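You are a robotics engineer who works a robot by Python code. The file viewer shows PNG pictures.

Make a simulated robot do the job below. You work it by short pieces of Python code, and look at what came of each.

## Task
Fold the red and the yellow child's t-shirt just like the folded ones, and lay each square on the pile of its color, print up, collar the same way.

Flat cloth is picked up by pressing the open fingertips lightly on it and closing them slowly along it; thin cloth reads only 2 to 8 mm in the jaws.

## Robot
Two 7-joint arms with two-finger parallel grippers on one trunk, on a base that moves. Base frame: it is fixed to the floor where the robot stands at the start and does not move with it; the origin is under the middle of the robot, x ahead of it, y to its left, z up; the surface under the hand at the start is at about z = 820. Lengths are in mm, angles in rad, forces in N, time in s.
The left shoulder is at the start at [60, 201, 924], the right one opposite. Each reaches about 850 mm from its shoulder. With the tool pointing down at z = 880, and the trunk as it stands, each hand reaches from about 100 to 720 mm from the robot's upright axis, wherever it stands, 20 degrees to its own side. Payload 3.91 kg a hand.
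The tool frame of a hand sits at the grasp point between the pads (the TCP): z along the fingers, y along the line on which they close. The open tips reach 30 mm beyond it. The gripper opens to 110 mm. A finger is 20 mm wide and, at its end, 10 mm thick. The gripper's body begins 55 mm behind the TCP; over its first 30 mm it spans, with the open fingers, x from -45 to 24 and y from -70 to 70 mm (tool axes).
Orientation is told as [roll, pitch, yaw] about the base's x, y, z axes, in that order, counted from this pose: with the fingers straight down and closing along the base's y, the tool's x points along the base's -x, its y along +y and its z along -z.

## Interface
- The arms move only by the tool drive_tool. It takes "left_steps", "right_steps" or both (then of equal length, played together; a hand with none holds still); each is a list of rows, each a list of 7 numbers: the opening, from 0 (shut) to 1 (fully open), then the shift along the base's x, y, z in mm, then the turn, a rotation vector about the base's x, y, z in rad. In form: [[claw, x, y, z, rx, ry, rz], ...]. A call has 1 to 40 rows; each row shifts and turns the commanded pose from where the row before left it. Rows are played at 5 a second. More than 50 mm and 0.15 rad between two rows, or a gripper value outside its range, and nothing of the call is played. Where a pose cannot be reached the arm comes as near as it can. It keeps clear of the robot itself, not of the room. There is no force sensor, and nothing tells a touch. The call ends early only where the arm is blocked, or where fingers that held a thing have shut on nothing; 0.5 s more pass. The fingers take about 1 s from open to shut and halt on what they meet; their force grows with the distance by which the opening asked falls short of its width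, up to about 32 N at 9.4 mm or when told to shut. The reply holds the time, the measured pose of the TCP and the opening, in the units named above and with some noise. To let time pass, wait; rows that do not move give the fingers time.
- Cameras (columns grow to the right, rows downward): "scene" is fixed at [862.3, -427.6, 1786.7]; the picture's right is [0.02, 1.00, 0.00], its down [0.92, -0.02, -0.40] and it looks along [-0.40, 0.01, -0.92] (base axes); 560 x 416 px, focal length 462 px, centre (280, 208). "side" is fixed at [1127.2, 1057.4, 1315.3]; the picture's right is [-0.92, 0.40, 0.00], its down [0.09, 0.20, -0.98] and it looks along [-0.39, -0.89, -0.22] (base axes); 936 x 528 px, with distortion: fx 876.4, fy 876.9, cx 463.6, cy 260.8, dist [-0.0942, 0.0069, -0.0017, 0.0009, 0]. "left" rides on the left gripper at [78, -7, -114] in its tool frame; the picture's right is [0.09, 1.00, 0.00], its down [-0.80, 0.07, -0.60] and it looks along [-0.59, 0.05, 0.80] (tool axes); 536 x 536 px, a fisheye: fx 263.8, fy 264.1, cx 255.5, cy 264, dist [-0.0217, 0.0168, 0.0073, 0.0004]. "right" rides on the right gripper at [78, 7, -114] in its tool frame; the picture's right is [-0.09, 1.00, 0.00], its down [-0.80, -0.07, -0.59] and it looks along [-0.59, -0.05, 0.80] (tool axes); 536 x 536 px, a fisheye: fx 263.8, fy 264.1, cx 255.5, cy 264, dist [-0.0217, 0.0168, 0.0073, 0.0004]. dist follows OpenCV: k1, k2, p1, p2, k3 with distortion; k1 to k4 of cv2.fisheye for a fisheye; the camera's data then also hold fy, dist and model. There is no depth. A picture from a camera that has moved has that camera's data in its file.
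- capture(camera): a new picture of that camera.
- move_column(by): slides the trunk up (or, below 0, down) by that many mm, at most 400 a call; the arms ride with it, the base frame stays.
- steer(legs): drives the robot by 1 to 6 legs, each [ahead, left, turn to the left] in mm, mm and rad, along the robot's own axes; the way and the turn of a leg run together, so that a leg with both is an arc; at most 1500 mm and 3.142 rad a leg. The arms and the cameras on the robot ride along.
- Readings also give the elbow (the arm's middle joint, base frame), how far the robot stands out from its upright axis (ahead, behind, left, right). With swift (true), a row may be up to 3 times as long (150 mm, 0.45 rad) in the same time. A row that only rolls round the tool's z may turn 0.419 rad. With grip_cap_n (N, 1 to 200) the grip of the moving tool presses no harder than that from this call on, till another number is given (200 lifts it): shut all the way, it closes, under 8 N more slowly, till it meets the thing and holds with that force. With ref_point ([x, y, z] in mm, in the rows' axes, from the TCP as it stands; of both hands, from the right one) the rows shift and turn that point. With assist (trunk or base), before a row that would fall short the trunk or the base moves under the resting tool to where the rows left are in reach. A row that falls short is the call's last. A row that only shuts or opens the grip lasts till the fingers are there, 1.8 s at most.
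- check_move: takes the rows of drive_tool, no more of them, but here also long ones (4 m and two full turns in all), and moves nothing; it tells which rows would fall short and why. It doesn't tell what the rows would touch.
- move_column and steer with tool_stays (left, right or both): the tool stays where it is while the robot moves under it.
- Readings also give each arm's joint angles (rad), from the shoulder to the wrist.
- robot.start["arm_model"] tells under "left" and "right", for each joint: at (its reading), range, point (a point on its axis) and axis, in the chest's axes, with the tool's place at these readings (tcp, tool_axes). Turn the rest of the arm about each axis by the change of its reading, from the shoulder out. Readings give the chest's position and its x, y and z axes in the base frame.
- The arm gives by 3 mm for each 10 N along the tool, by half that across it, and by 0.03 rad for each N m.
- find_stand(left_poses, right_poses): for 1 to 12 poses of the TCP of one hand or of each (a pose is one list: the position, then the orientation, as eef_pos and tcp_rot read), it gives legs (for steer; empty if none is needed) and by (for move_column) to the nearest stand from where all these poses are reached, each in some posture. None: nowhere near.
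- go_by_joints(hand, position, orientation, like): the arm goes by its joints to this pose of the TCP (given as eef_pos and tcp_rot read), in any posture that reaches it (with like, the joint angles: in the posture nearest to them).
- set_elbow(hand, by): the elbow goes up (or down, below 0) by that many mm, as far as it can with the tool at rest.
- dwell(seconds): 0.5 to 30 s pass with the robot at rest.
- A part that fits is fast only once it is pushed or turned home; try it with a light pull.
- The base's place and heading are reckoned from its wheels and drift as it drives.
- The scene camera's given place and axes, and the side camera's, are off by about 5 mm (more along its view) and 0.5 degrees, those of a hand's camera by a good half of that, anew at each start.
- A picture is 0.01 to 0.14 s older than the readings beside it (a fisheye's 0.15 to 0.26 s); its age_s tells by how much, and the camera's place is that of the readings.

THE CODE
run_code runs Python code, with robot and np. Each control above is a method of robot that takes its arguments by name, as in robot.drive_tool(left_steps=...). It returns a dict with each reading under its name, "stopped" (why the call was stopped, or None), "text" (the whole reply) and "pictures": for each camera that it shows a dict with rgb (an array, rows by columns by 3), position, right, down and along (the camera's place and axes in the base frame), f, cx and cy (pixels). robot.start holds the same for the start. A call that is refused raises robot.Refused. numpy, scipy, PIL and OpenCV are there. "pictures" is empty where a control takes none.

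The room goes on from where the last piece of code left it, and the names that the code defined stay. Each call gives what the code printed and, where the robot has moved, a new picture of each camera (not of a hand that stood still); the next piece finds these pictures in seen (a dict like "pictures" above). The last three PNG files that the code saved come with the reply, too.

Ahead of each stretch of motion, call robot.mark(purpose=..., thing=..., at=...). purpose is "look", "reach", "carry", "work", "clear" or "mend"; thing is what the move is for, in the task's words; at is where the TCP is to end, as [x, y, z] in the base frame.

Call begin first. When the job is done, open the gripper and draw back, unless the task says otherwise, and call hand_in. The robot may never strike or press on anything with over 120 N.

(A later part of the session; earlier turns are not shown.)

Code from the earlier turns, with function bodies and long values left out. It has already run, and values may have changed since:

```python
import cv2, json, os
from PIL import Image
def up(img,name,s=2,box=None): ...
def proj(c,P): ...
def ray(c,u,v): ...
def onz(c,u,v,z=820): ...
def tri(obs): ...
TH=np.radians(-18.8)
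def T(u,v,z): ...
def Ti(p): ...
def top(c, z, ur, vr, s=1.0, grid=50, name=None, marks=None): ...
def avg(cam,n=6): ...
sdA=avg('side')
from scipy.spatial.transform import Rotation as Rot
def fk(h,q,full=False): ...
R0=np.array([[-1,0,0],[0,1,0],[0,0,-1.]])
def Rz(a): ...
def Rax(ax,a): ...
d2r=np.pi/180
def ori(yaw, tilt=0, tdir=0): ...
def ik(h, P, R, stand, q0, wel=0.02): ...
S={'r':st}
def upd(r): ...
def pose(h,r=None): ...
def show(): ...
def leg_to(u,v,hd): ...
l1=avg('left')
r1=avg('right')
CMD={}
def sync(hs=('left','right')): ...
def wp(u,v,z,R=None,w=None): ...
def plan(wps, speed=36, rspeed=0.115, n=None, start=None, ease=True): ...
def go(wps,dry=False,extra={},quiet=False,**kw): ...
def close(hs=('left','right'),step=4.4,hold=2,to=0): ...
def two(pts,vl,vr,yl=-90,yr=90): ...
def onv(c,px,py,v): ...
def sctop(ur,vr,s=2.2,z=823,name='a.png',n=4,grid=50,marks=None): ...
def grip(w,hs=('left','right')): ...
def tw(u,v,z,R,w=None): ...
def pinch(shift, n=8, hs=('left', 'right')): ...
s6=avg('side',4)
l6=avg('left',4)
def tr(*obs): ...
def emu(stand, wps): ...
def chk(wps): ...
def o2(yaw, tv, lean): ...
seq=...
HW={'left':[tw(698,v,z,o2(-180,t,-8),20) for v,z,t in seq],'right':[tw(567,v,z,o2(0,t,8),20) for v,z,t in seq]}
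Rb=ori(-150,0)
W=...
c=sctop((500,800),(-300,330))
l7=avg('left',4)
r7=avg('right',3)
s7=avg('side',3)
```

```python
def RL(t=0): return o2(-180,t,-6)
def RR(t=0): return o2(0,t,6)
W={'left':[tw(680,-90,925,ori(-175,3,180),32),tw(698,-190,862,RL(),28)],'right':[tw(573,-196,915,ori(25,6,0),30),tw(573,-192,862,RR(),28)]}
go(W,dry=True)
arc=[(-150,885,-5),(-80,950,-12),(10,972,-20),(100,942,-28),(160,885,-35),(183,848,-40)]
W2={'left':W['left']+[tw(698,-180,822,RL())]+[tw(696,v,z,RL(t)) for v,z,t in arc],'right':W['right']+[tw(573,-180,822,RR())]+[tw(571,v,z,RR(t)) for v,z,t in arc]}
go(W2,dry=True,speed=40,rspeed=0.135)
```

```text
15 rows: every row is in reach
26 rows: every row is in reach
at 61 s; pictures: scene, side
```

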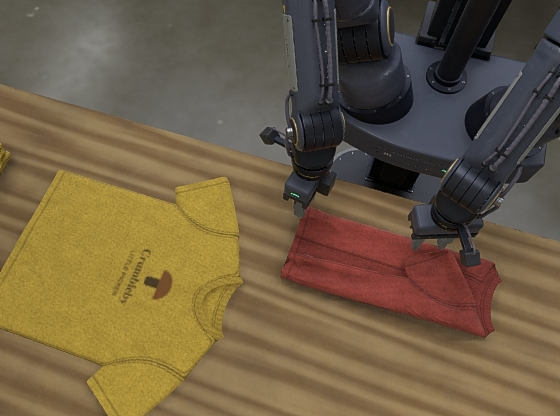

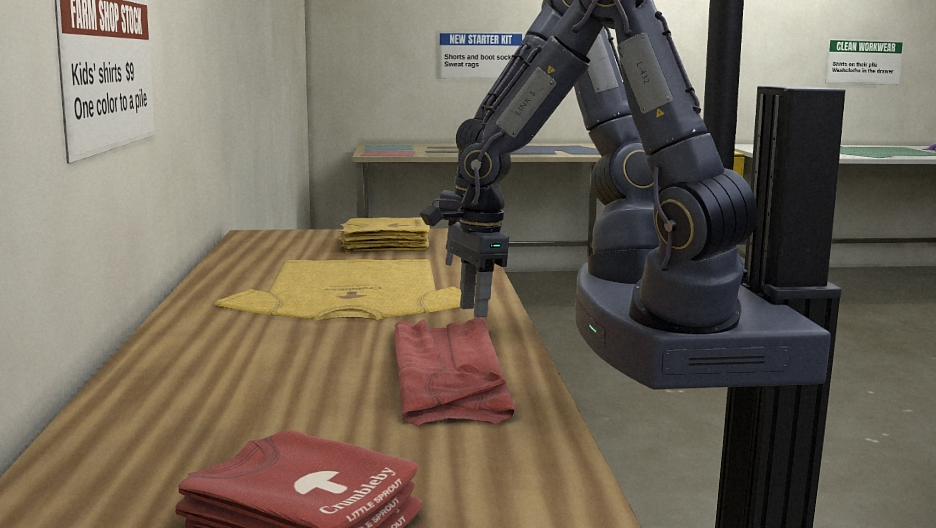

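```python
robot.mark(purpose='reach',thing='hem of the red t-shirt',at=list(map(float,T(698,-191,852))))
r=go(W)
l8=avg('left',2); r8=avg('right',2)
a=top(l8,830,(520,760),(-250,-90),3.5,grid=20); b=top(r8,830,(520,760),(-250,-90),3.5,grid=20)
Image.fromarray(np.hstack([a,b])).save('a.png')
```

```text
left err uvz [-0.4  1.6  0.4] rot 0.004 w 29.8
right err uvz [-1.8  1.4  0.5] rot 0.004 w 29.4
left uvz [ 700.7 -188.4  892.2] zdir [-0.11  0.   -0.99] ydir [ 0. -1. -0.] w 29.8 q [-0.88  1.44 -0.38  0.89  0.22  1.17 -2.48]
right uvz [ 568.  -190.6  892.3] zdir [ 0.1   0.   -0.99] ydir [-0.  1. -0.] w 29.4 q [-0.4   0.61 -0.5   2.35 -0.52  0.15  0.48]
base [234.   13.6] 0.4 chest z 1112.8 t 65.1
at 65 s; pictures: scene, right, left, side, a.png
```

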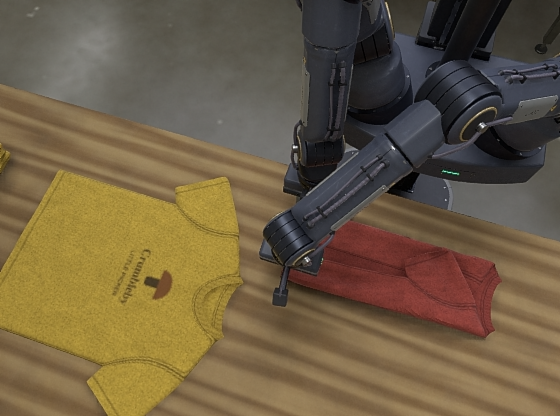

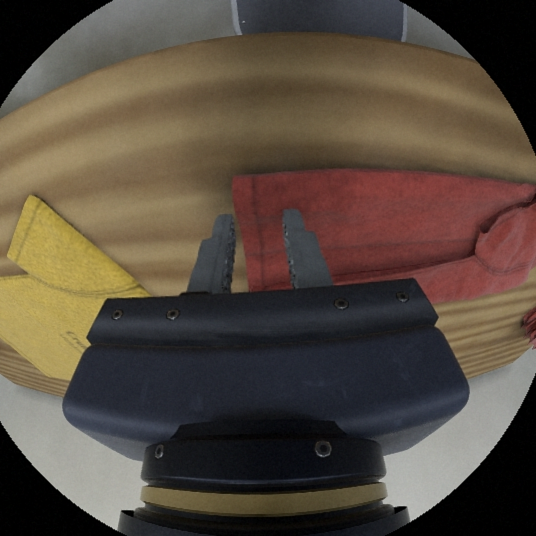

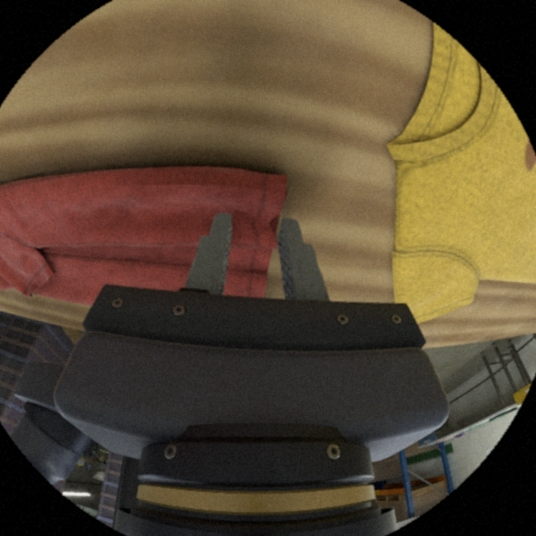

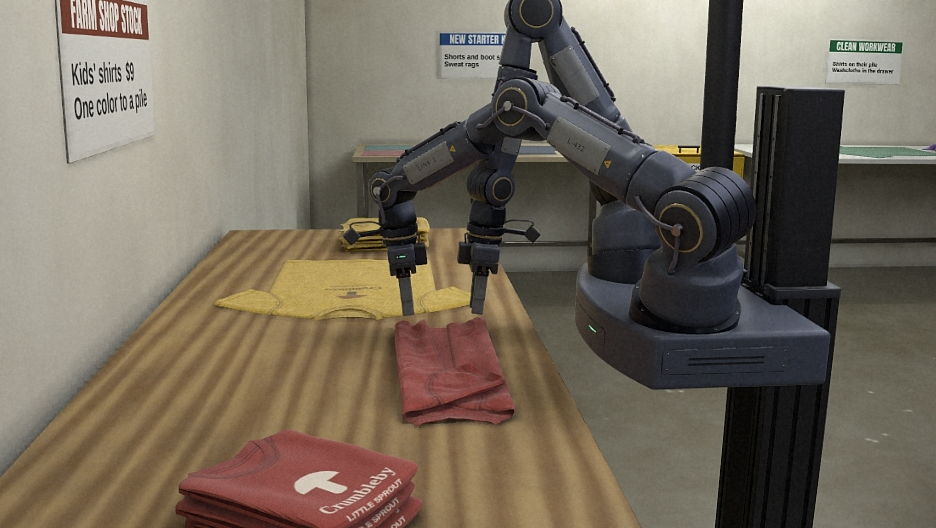

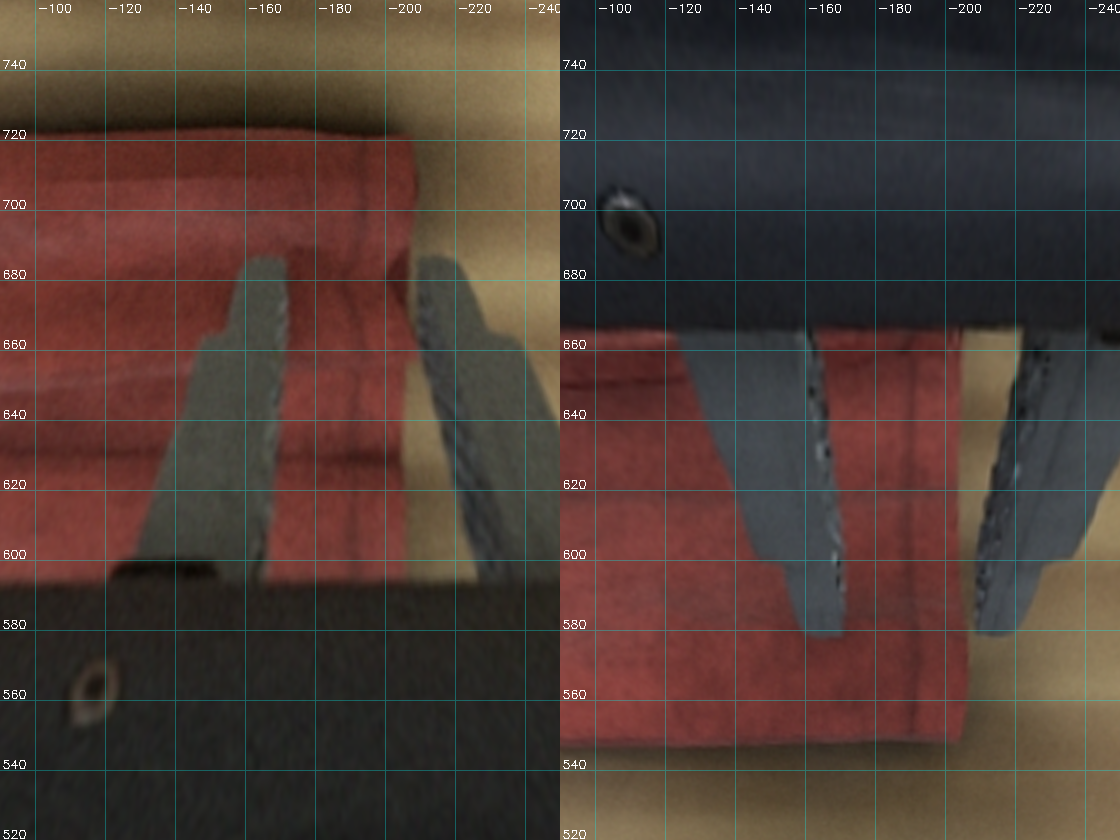

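```python
r=go({'left':[tw(698,-189,821,RL(),28)],'right':[tw(574,-187.5,821,RR(),28)]},n=6,quiet=True)
robot.mark(purpose='work',thing='hem of the red t-shirt',at=list(map(float,T(701,-177,852))))
r=pinch({'left':T(0,12,0),'right':T(0,12,0)},n=7)
l3=avg('left',2); r3=avg('right',2)
up(np.hstack([l3['rgb'][130:330,130:390],r3['rgb'][130:330,130:390]]),'a.png',3.2)
```

```text
left err uvz [-0.5  1.5  4. ] rot 0.002 w 28.5
right err uvz [-1.7  1.7  3.3] rot 0.004 w 25.9
left uvz [ 701.2 -176.9  854.8] zdir [-0.1  -0.01 -0.99] ydir [-0.   -1.    0.01] w 5.8 q [-0.85  1.48 -0.36  0.93  0.21  1.07 -2.51]
right uvz [ 569.7 -175.6  854.2] zdir [ 0.11 -0.01 -0.99] ydir [ 0.    1.   -0.01] w 6.1 q [-0.44  0.8  -0.52  2.33 -0.47 -0.01  0.53]
base [234.   13.5] 0.2 chest z 1112.9 t 69.0
at 69 s; pictures: scene, right, left, side, a.png
```

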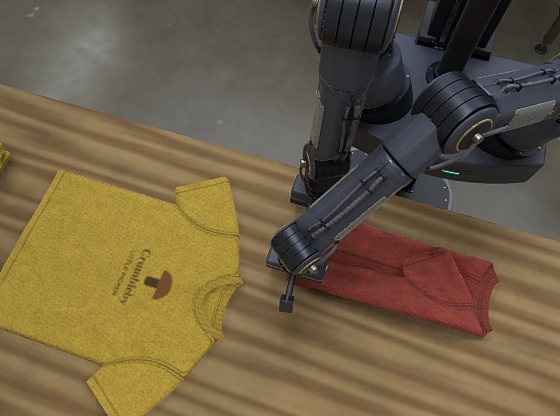

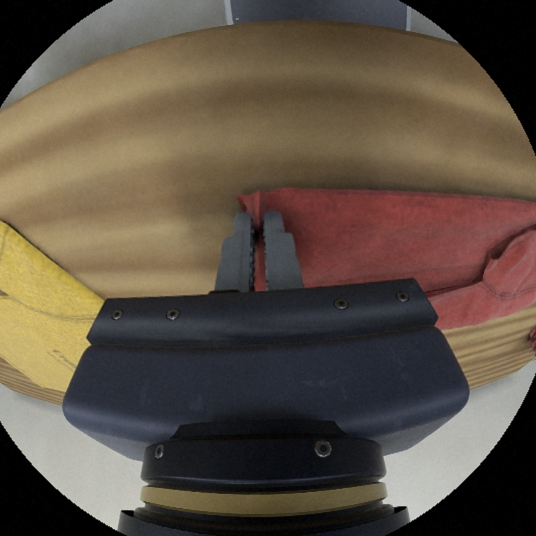

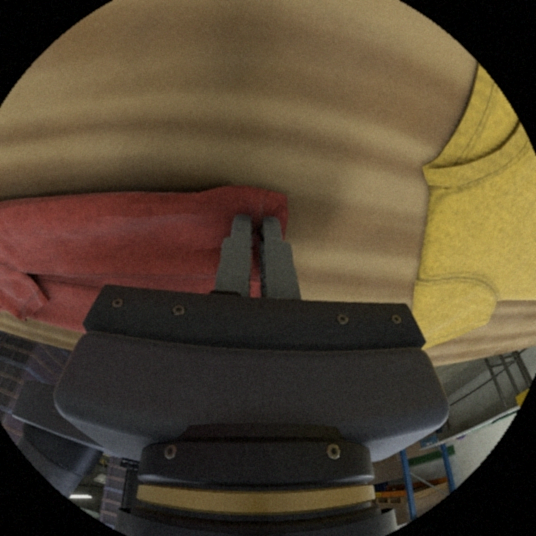

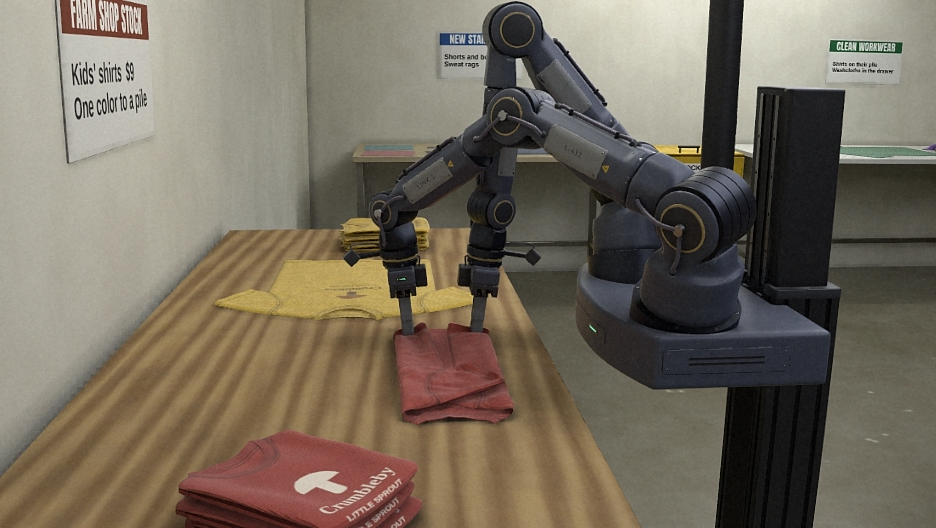

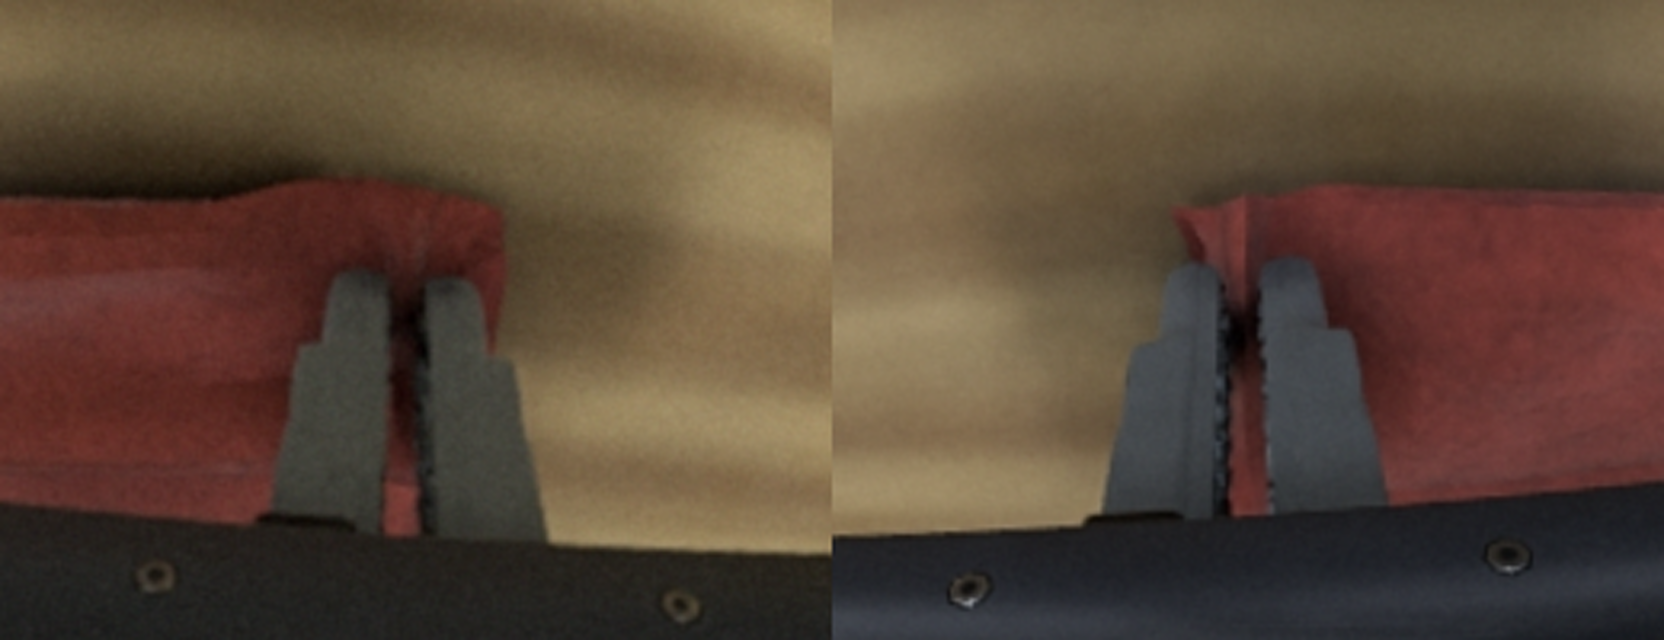

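```python
arc=[(-152,880,-5),(-84,945,-12),(5,968,-20),(95,940,-28),(153,885,-35),(176,849,-40)]
us=np.linspace(0,-3,6)
W={'left':[tw(698+d,v,z,RL(t)) for d,(v,z,t) in zip(us,arc)],'right':[tw(574+d,v,z,RR(t)) for d,(v,z,t) in zip(us,arc)]}
go(W,dry=True,speed=26)
robot.mark(purpose='work',thing='hem of the red t-shirt',at=list(map(float,W['left'][-1][0])))
r=go(W,speed=26)
c=sctop((500,800),(-300,330))
l9=avg('left',2); r9=avg('right',2)
a=top(l9,835,(520,760),(-30,270),2.6,grid=20); b=top(r9,835,(520,760),(-30,270),2.6,grid=20)
Image.fromarray(np.hstack([a,b])).save('b.png')
```

```text
21 rows: every row is in reach
left err uvz [-0.4  1.5  0.1] rot 0.005 w 2.9
right err uvz [-1.   2.   0.7] rot 0.005 w 5.4
left uvz [697.8 196.7 872. ] zdir [-0.11 -0.64 -0.76] ydir [ 0.01 -0.77  0.64] w 2.9 q [ 0.88  1.13  0.89  1.63 -0.61  0.94 -3.  ]
right uvz [566.9 197.2 872.6] zdir [ 0.1  -0.64 -0.76] ydir [-0.    0.76 -0.65] w 5.4 q [-1.25  1.61 -0.38  0.95 -0.15  1.51  1.1 ]
base [234.   13.6] 0.4 chest z 1113.8 t 74.3
at 75 s; pictures: scene, right, left, side, a.png, b.png
```

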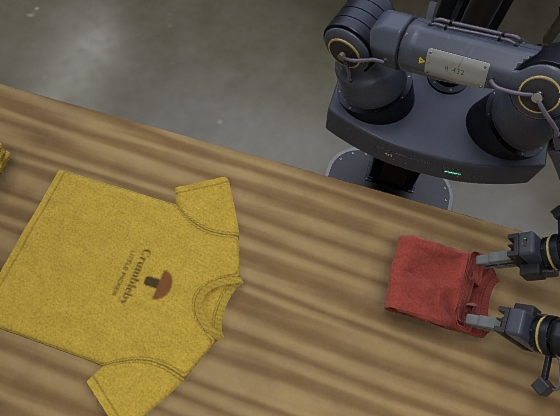

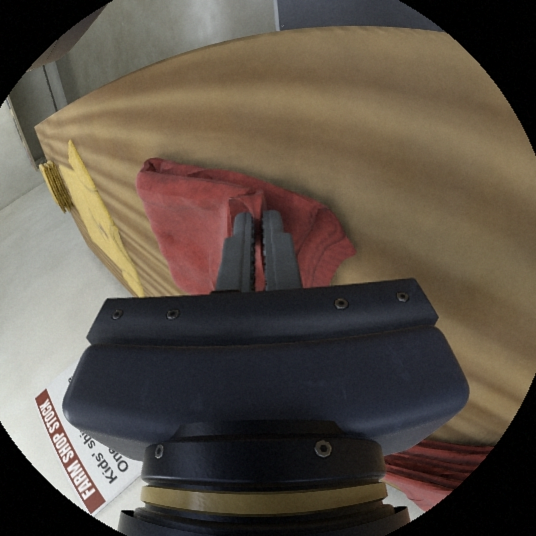

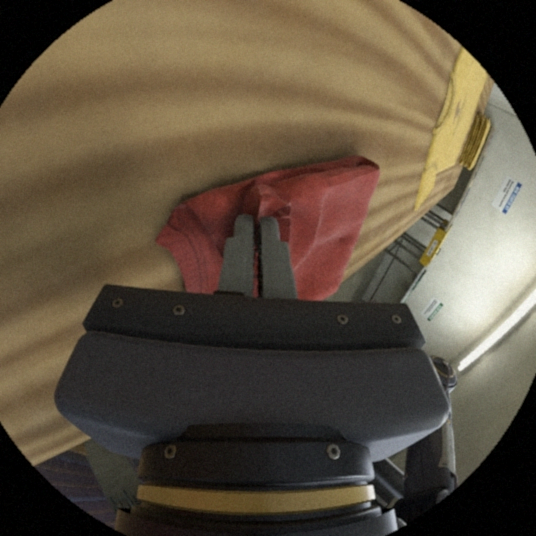

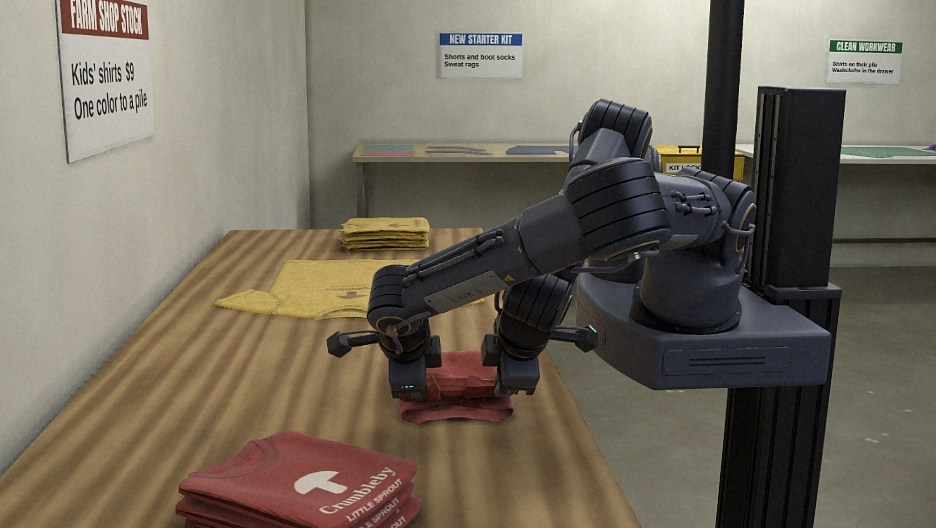

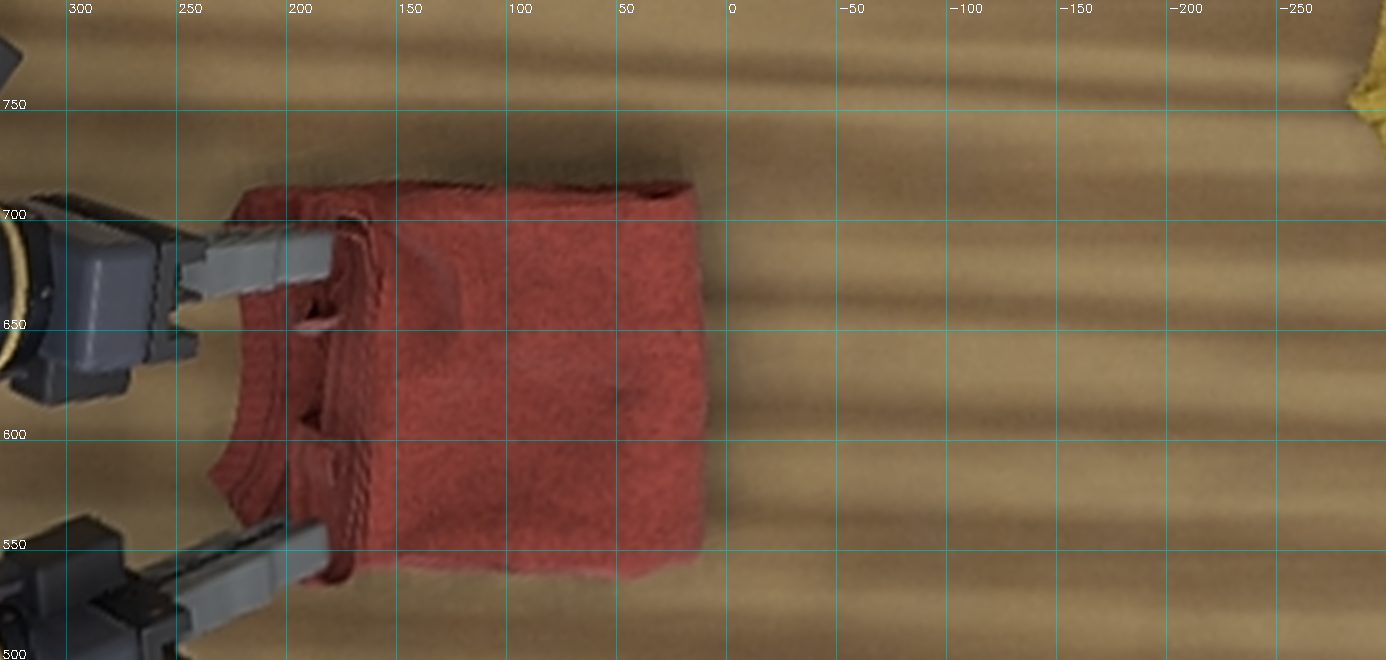

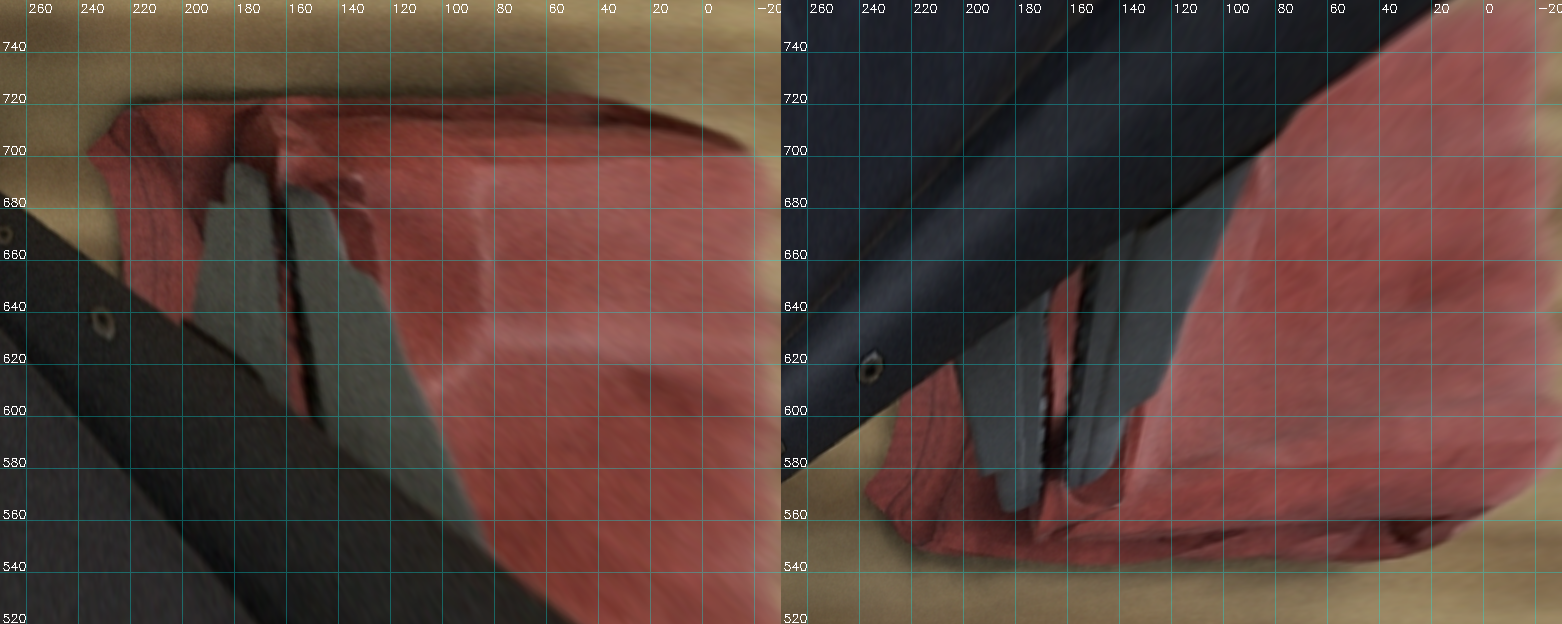

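```python
W={'left':[tw(695,194,868,RL(-36),24),tw(695,196,900,RL(-28),30),tw(694,160,935,RL(-12),38)],'right':[tw(571,194,868,RR(-36),24),tw(571,196,900,RR(-28),30),tw(571,160,935,RR(-12),38)]}
go(W,dry=True,speed=24)
robot.mark(purpose='clear',thing='red t-shirt',at=list(map(float,W['left'][-1][0])))
grip(22)
r=go(W,speed=24)
c=sctop((500,800),(-300,330))
l9=avg('left',2); r9=avg('right',2); s9=avg('side',3)
a=top(l9,845,(520,760),(-30,270),2.6,grid=20); b=top(r9,845,(520,760),(-30,270),2.6,grid=20)
Image.fromarray(np.hstack([a,b])).save('b.png')
up(s9['rgb'],'c.png',7,(380,330,530,435))
```

```text
8 rows: every row is in reach
left err uvz [0.  2.1 0.6] rot 0.003 w 37.8
right err uvz [-1.5  2.2  0.2] rot 0.003 w 38.1
left uvz [697.1 168.3 964.8] zdir [-0.1  -0.21 -0.97] ydir [ 0.   -0.98  0.21] w 37.8 q [ 0.53  0.84  0.87  1.71 -0.82  1.13 -2.47]
right uvz [566.3 168.4 964.4] zdir [ 0.1  -0.21 -0.97] ydir [-0.    0.98 -0.21] w 38.1 q [-1.24  1.07 -0.35  1.52 -0.09  1.    1.03]
base [234.   13.6] 0.4 chest z 1113.9 t 84.5
at 84 s; pictures: scene, right, left, side, a.png, b.png, c.png
```

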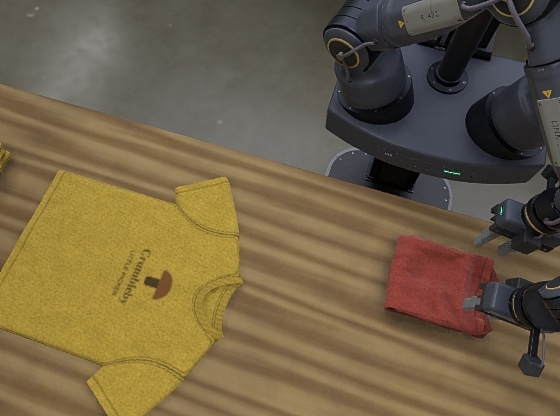

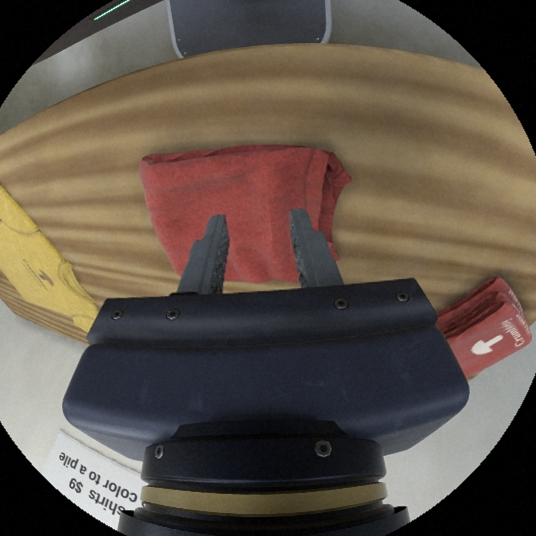

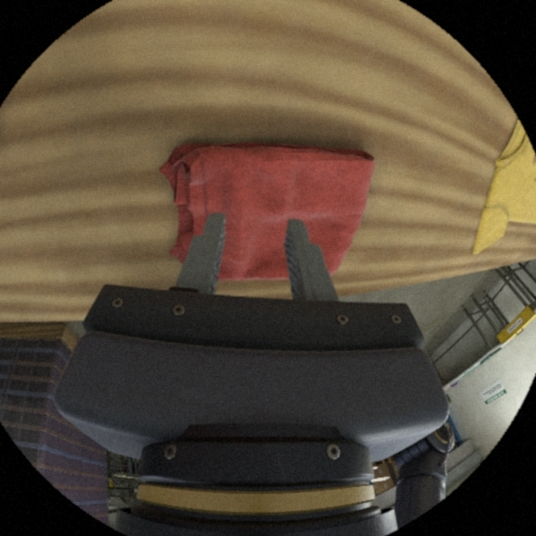

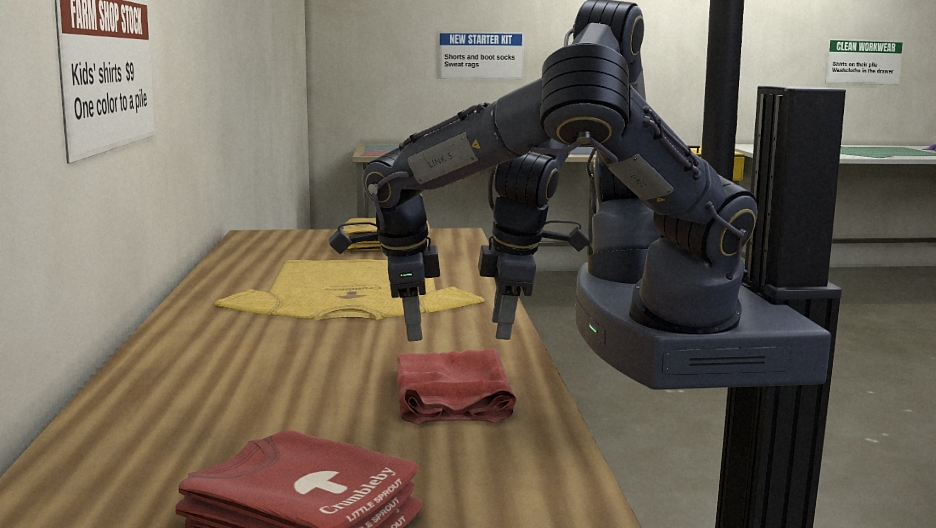

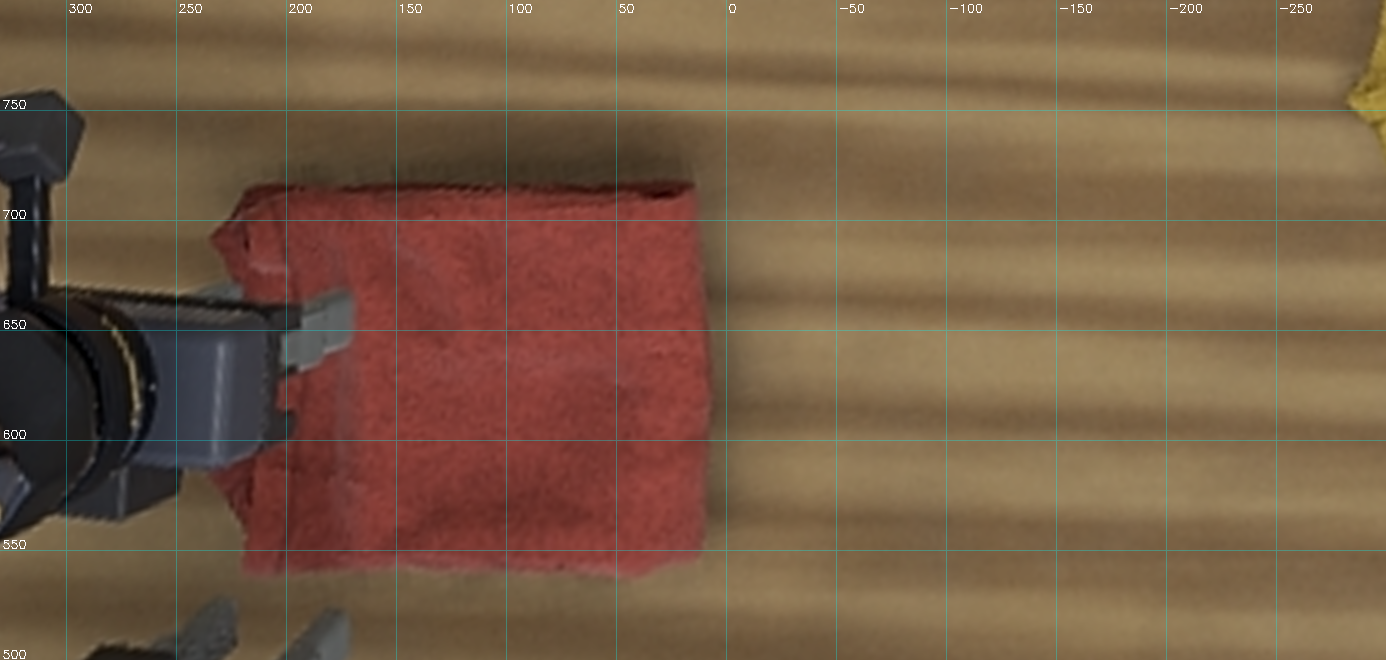

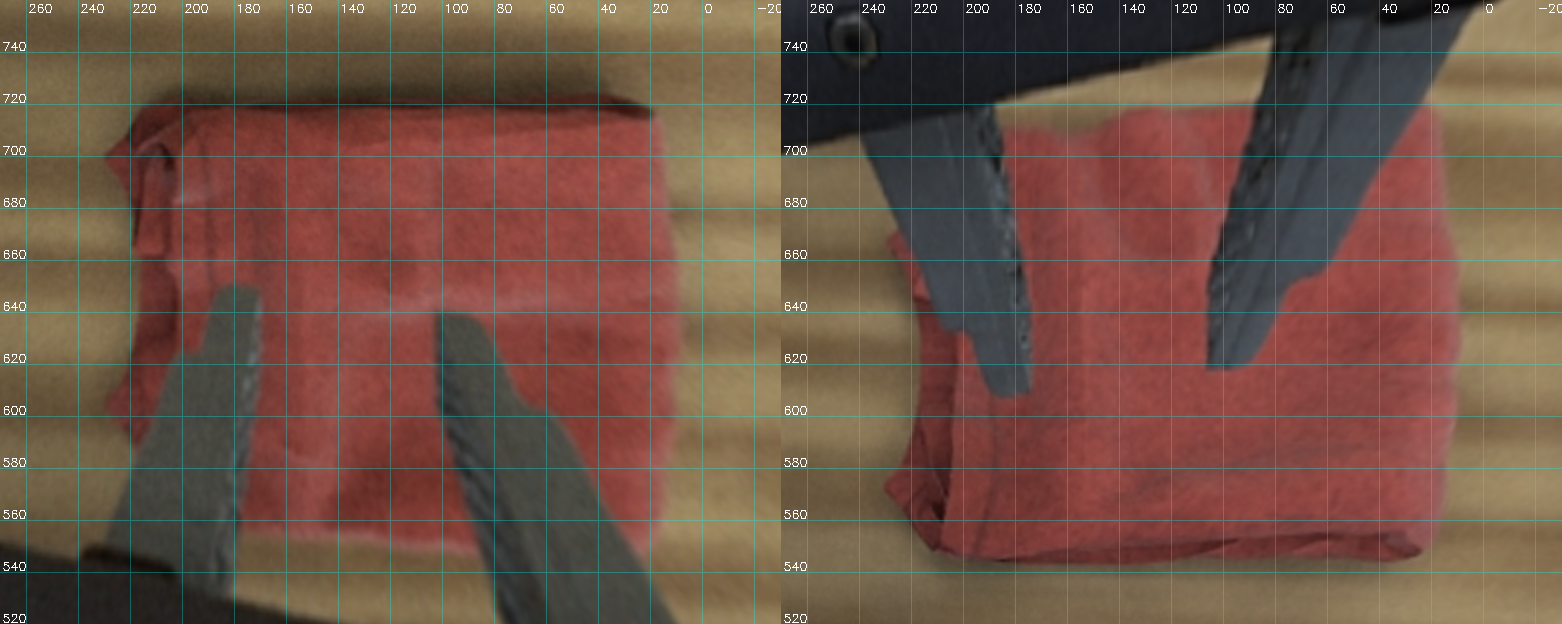

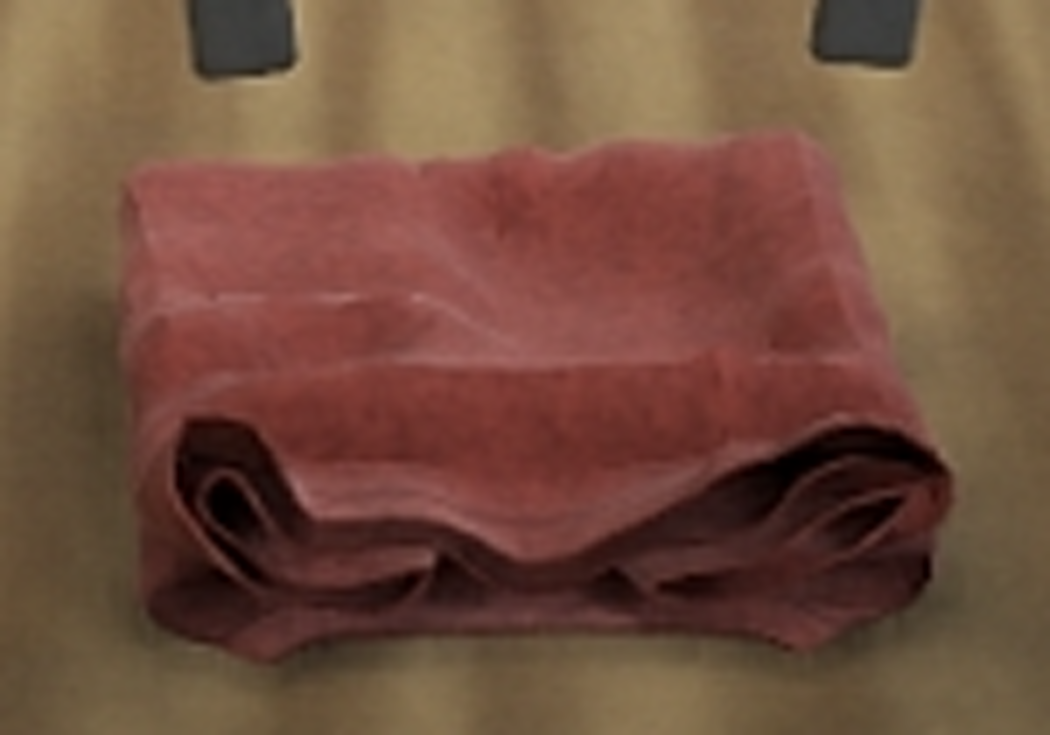

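```python
def cen(c,box,thr):
    x0,y0,x1,y1=box; im=c['rgb'][y0:y1,x0:x1].astype(float); m=(im[...,1]>thr)&(im[...,2]>thr*0.85)
    n,lab,stt,ce=cv2.connectedComponentsWithStats(m.astype(np.uint8)); k=1+np.argmax(stt[1:,4]); return ce[k][0]+x0,ce[k][1]+y0
ms={'l1':(l1,*cen(l1,(432,205,456,235),150)),'sd':(sdA,*cen(sdA,(290,468,350,497),150)),'r9':(r9,*cen(r9,(468,335,500,360),150)),'r1':(r1,*cen(r1,(504,214,519,230),150))}
for k in ms: print(k,ms[k][1:],[Ti(onz(*ms[k],z)).round(0) for z in (870,885)])
print(tr(ms['l1'],ms['sd']),tr(ms['r9'],ms['sd']),tr(ms['l1'],ms['r9']),tr(*ms.values()))
ims=[top(k,878,(660,990),(320,650),1.6,grid=50) for k in (l1,r9,sdA)]
Image.fromarray(np.hstack(ims)).save('a.png')
```

```text
l1 (np.float64(442.44099378881987), np.float64(221.46583850931677)) [array([807., 507., 870.]), array([801., 492., 885.])]
sd (np.float64(318.36054421768705), np.float64(482.4068027210884)) [array([813., 484., 870.]), array([810., 514., 885.])]
r9 (np.float64(484.07936507936506), np.float64(345.76984126984127)) [array([804., 506., 870.]), array([779., 482., 885.])]
r1 (np.float64(510.1621621621622), np.float64(222.74324324324326)) [array([800., 513., 870.]), array([792., 490., 885.])]
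(array([808.2, 501. , 877.2]), 3.8) (array([807.6, 503.5, 874.7]), 6.1) (array([807.6, 509.2, 868. ]), 0.0) (array([804.2, 503.7, 874.9]), 1.4)
at 84 s; pictures: a.png
```

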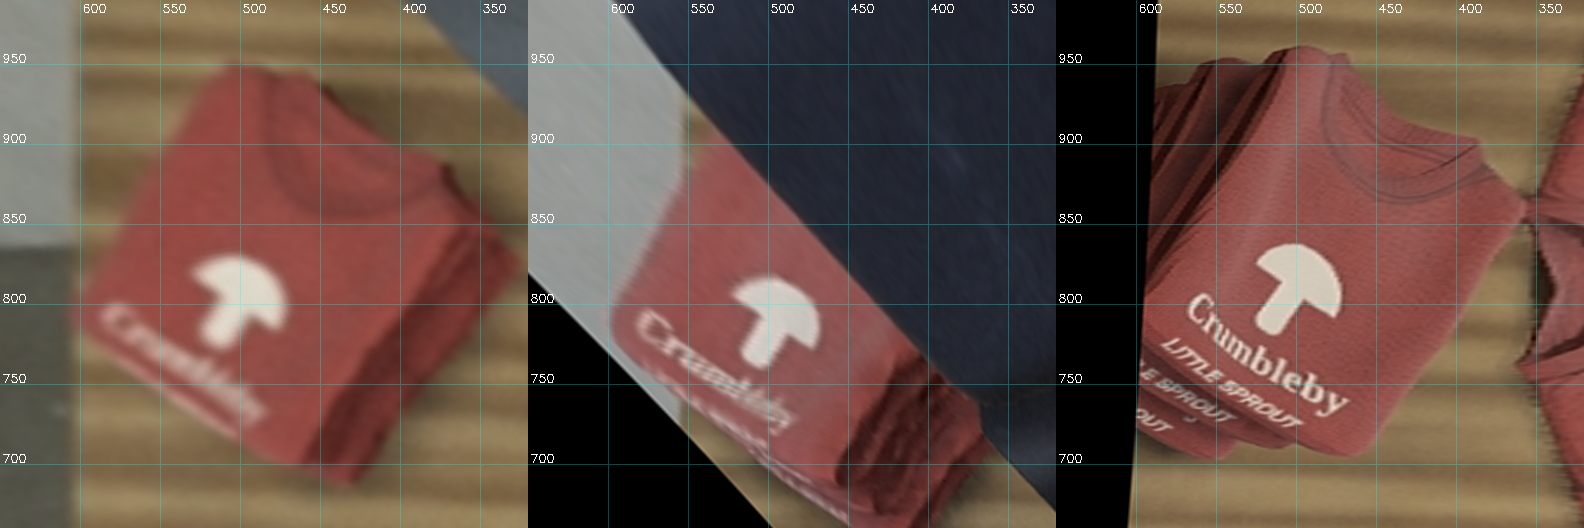

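```python
def pair(cu,cv,z,hd,tilt,half=61,lean=6,w=None):
    # both hands side by side; hd = direction (deg, table axes) in which the print faces while it hangs; tilt>0 points the fingers that way
    Q=Rz((hd+90)*d2r); l=np.array([-np.sin(hd*d2r),np.cos(hd*d2r)])
    return (tw(cu+half*l[0],cv+half*l[1],z,Q@o2(-180,-tilt,-lean),w),tw(cu-half*l[0],cv-half*l[1],z,Q@o2(0,-tilt,lean),w))
def pw(lst,**k):
    ps=[pair(*a,**k) if len(a)==5 else pair(*a[:5],w=a[5],**k) for a in lst]
    return {'left':[p[0] for p in ps],'right':[p[1] for p in ps]}
F=np.array([744,540.]); hd=-34; e=np.array([np.cos(hd*d2r),np.sin(hd*d2r)])
def onp(s,z,t,w=None,F=F,hd=hd):
    e=np.array([np.cos(hd*d2r),np.sin(hd*d2r)]); p=F+s*e; return (p[0],p[1],z,hd,t,w)
G=[(632,60,915,-90,-4,40),(632,25,870,-90,-8.3,40),(632,25,823,-90,-8.3,40),(632,39,823,-90,-19,0),(632,70,920,-90,-12,0),(632,140,1000,-90,-2,0),(640,185,1060,-85,5,0),(700,200,1115,-34,15,0)]
print(chk(pw(G)))
LD=[(700,200+256,1115,-34,15,0),onp(235,1105,25,0),onp(130,1000,35,0),onp(28,893,45,0),onp(-20,930,45,20)]
for stand in [(235,270,0),(225,280,-8),(200,300,-10)]:
    print(stand,chk(emu(stand,pw(LD))))
```

```text
every row is in reach
(235, 270, 0) every row is in reach
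(225, 280, -8) right hand would fall short: row 2 (row 2: joint 4 at its end (1 is at the shoulder); short by 31.0 mm and 0.017 rad; another posture of the arm reaches the last pose; with assist the robot looks for a place from which the rows are in reach)
(200, 300, -10) right hand would fall short: row 2, 3 (row 2: joint 4 at its end (1 is at the shoulder); short by 58.0 mm and 0.035 rad; another posture of the arm reaches the last pose; with assist the robot looks for a place from which the rows are in reach)
at 84 s; pictures: scene, side
```

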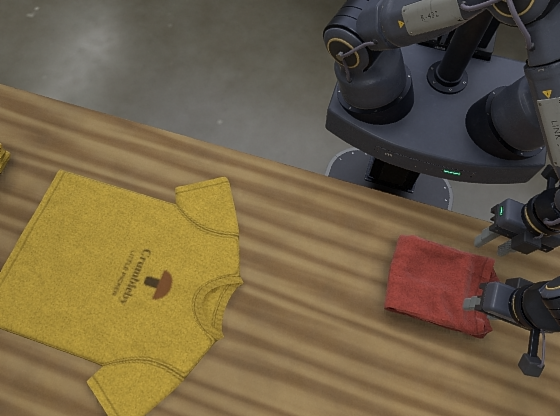

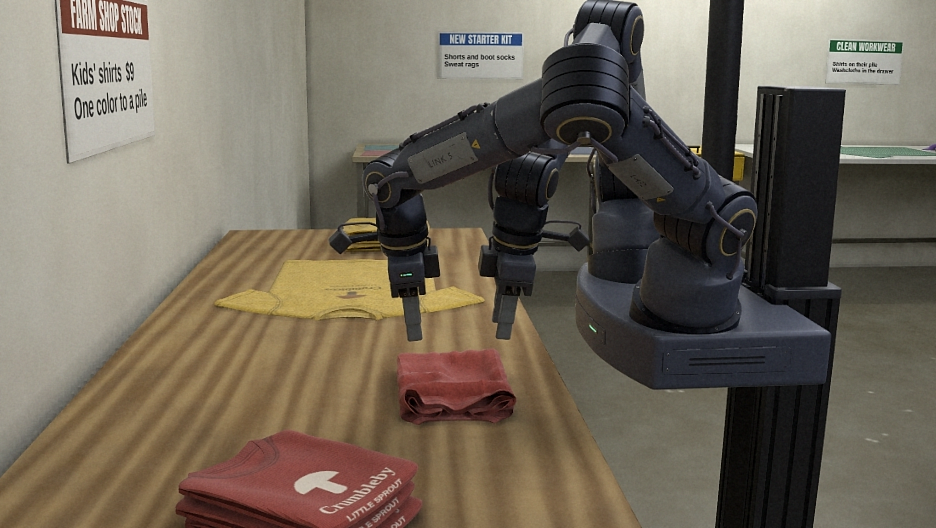

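```python
W=pw([(633,55,915,-90,-4,40),(633,24.5,865,-90,-8.3,40),(633,24.5,835,-90,-8.3,40)])
robot.mark(purpose='reach',thing='folded red t-shirt',at=list(map(float,W['left'][-1][0])))
r=go(W,speed=26,quiet=True)
r=go(pw([(633,24.5,822.6,-90,-8.3,40)]),n=3)
l3=avg('left',2); r3=avg('right',2)
up(np.hstack([l3['rgb'][130:330,130:390],r3['rgb'][130:330,130:390]]),'a.png',3.2)
```

```text
left err uvz [-0.1  1.6  0.6] rot 0.004 w 40.6
right err uvz [-1.3  0.9  0.3] rot 0.004 w 38.4
left err uvz [-0.5  1.3  3.1] rot 0.005 w 41.0
right err uvz [-1.3  1.6  2.5] rot 0.004 w 41.0
left uvz [696.7  21.5 855.2] zdir [-0.11  0.15 -0.98] ydir [ 0.   -0.99 -0.15] w 41.0 q [-0.06  1.24  0.57  1.47 -1.07  1.19 -1.98]
right uvz [567.6  21.8 854.6] zdir [ 0.11  0.15 -0.98] ydir [-0.    0.99  0.15] w 41.0 q [-0.78  0.97 -0.27  2.14 -0.1   0.07  0.72]
base [234.   13.6] 0.4 chest z 1113.3 t 89.0
at 89 s; pictures: scene, right, left, side, a.png
```

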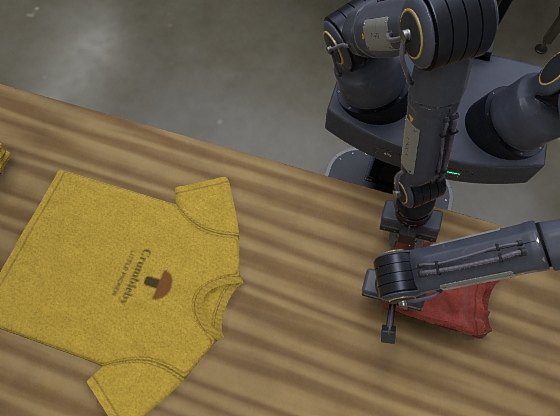

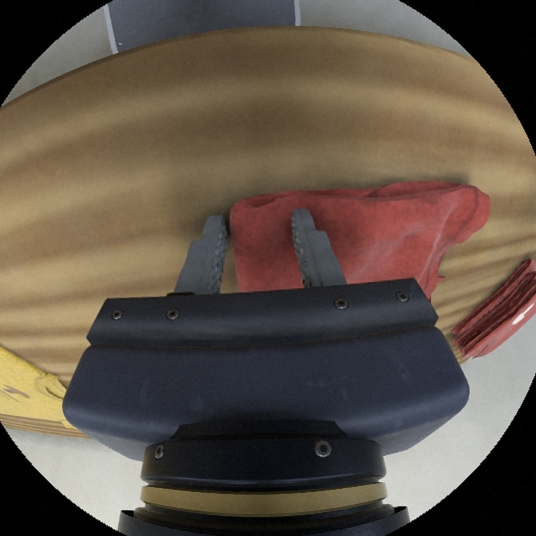

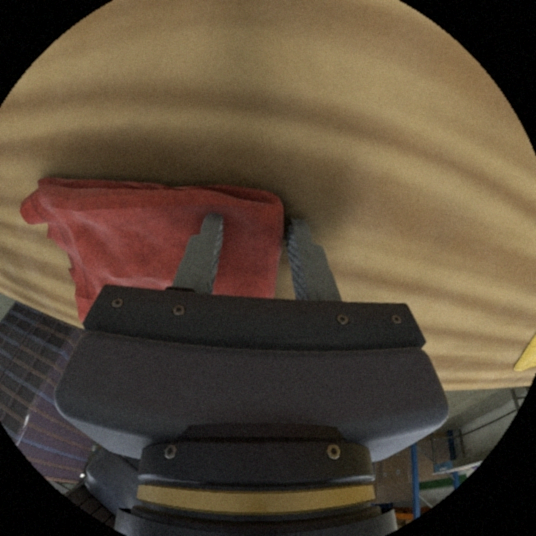

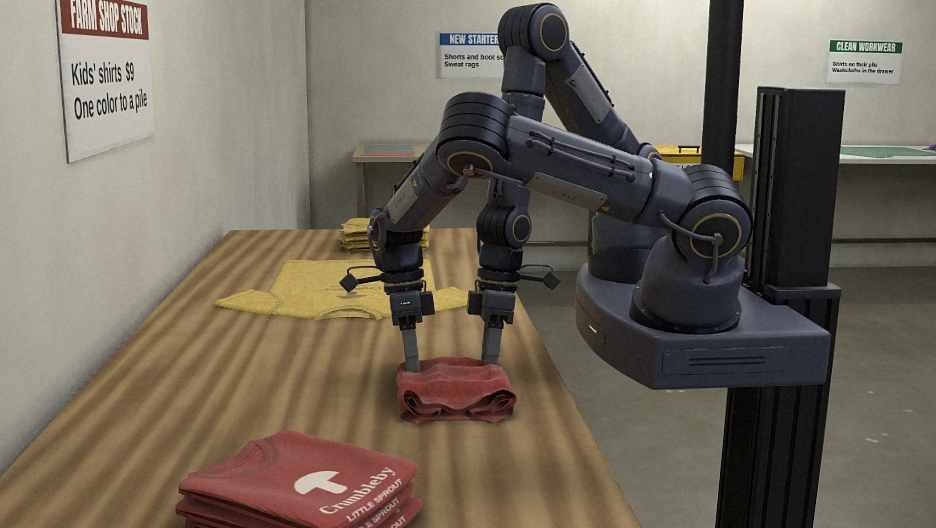

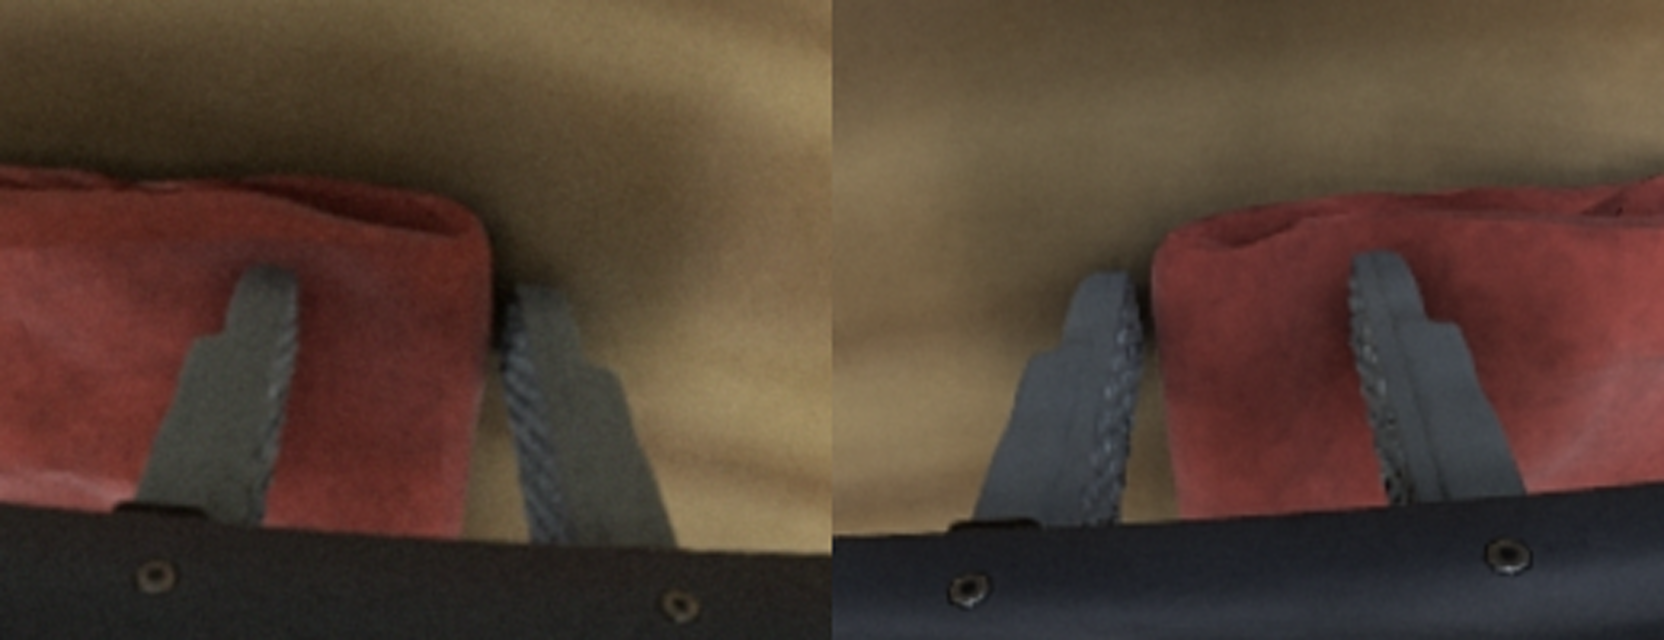

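```python
robot.mark(purpose='carry',thing='folded red t-shirt',at=list(map(float,T(744,540,900))))
def clamp(cu,v0,z,w0=40,t0=-8.3):
    ws=np.linspace(w0,12,8)[1:]
    lst=[(cu,v0+(w0-w)/2,z,-90,-np.degrees(np.arcsin(7.2/(w+10))),w) for w in ws]
    lst+= [lst[-1][:5]+(5,),lst[-1][:5]+(0,)]
    P=pw(lst); rows={}
    for h,l in P.items():
        p,R,w=CMD[h]; rr=[]
        for p2,R2,w2 in l:
            rr.append([w2/110,*map(float,p2-p),*map(float,Rot.from_matrix(R2@R.T).as_rotvec())]); p,R=p2,R2
        rows[h+'_steps']=rr[:-2]+rr[-1:]; CMD[h]=[p,R,0]
    r=upd(robot.drive_tool(**rows)); show(); return r
r=clamp(633,24.5,822.6)
l3=avg('left',2); r3=avg('right',2)
up(np.hstack([l3['rgb'][130:330,130:390],r3['rgb'][130:330,130:390]]),'a.png',3.2)
```

```text
left uvz [696.5  29.  855.1] zdir [-0.11  0.33 -0.94] ydir [ 0.01 -0.94 -0.33] w 8.6 q [-0.16  1.28  0.5   1.4  -1.07  1.34 -1.94]
right uvz [568.   29.9 854.7] zdir [ 0.11  0.33 -0.94] ydir [-0.    0.94  0.33] w 8.6 q [-0.54  0.95 -0.1   2.19 -0.17 -0.09  0.65]
base [234.   13.6] 0.4 chest z 1113.3 t 91.6
at 92 s; pictures: scene, right, left, side, a.png
```

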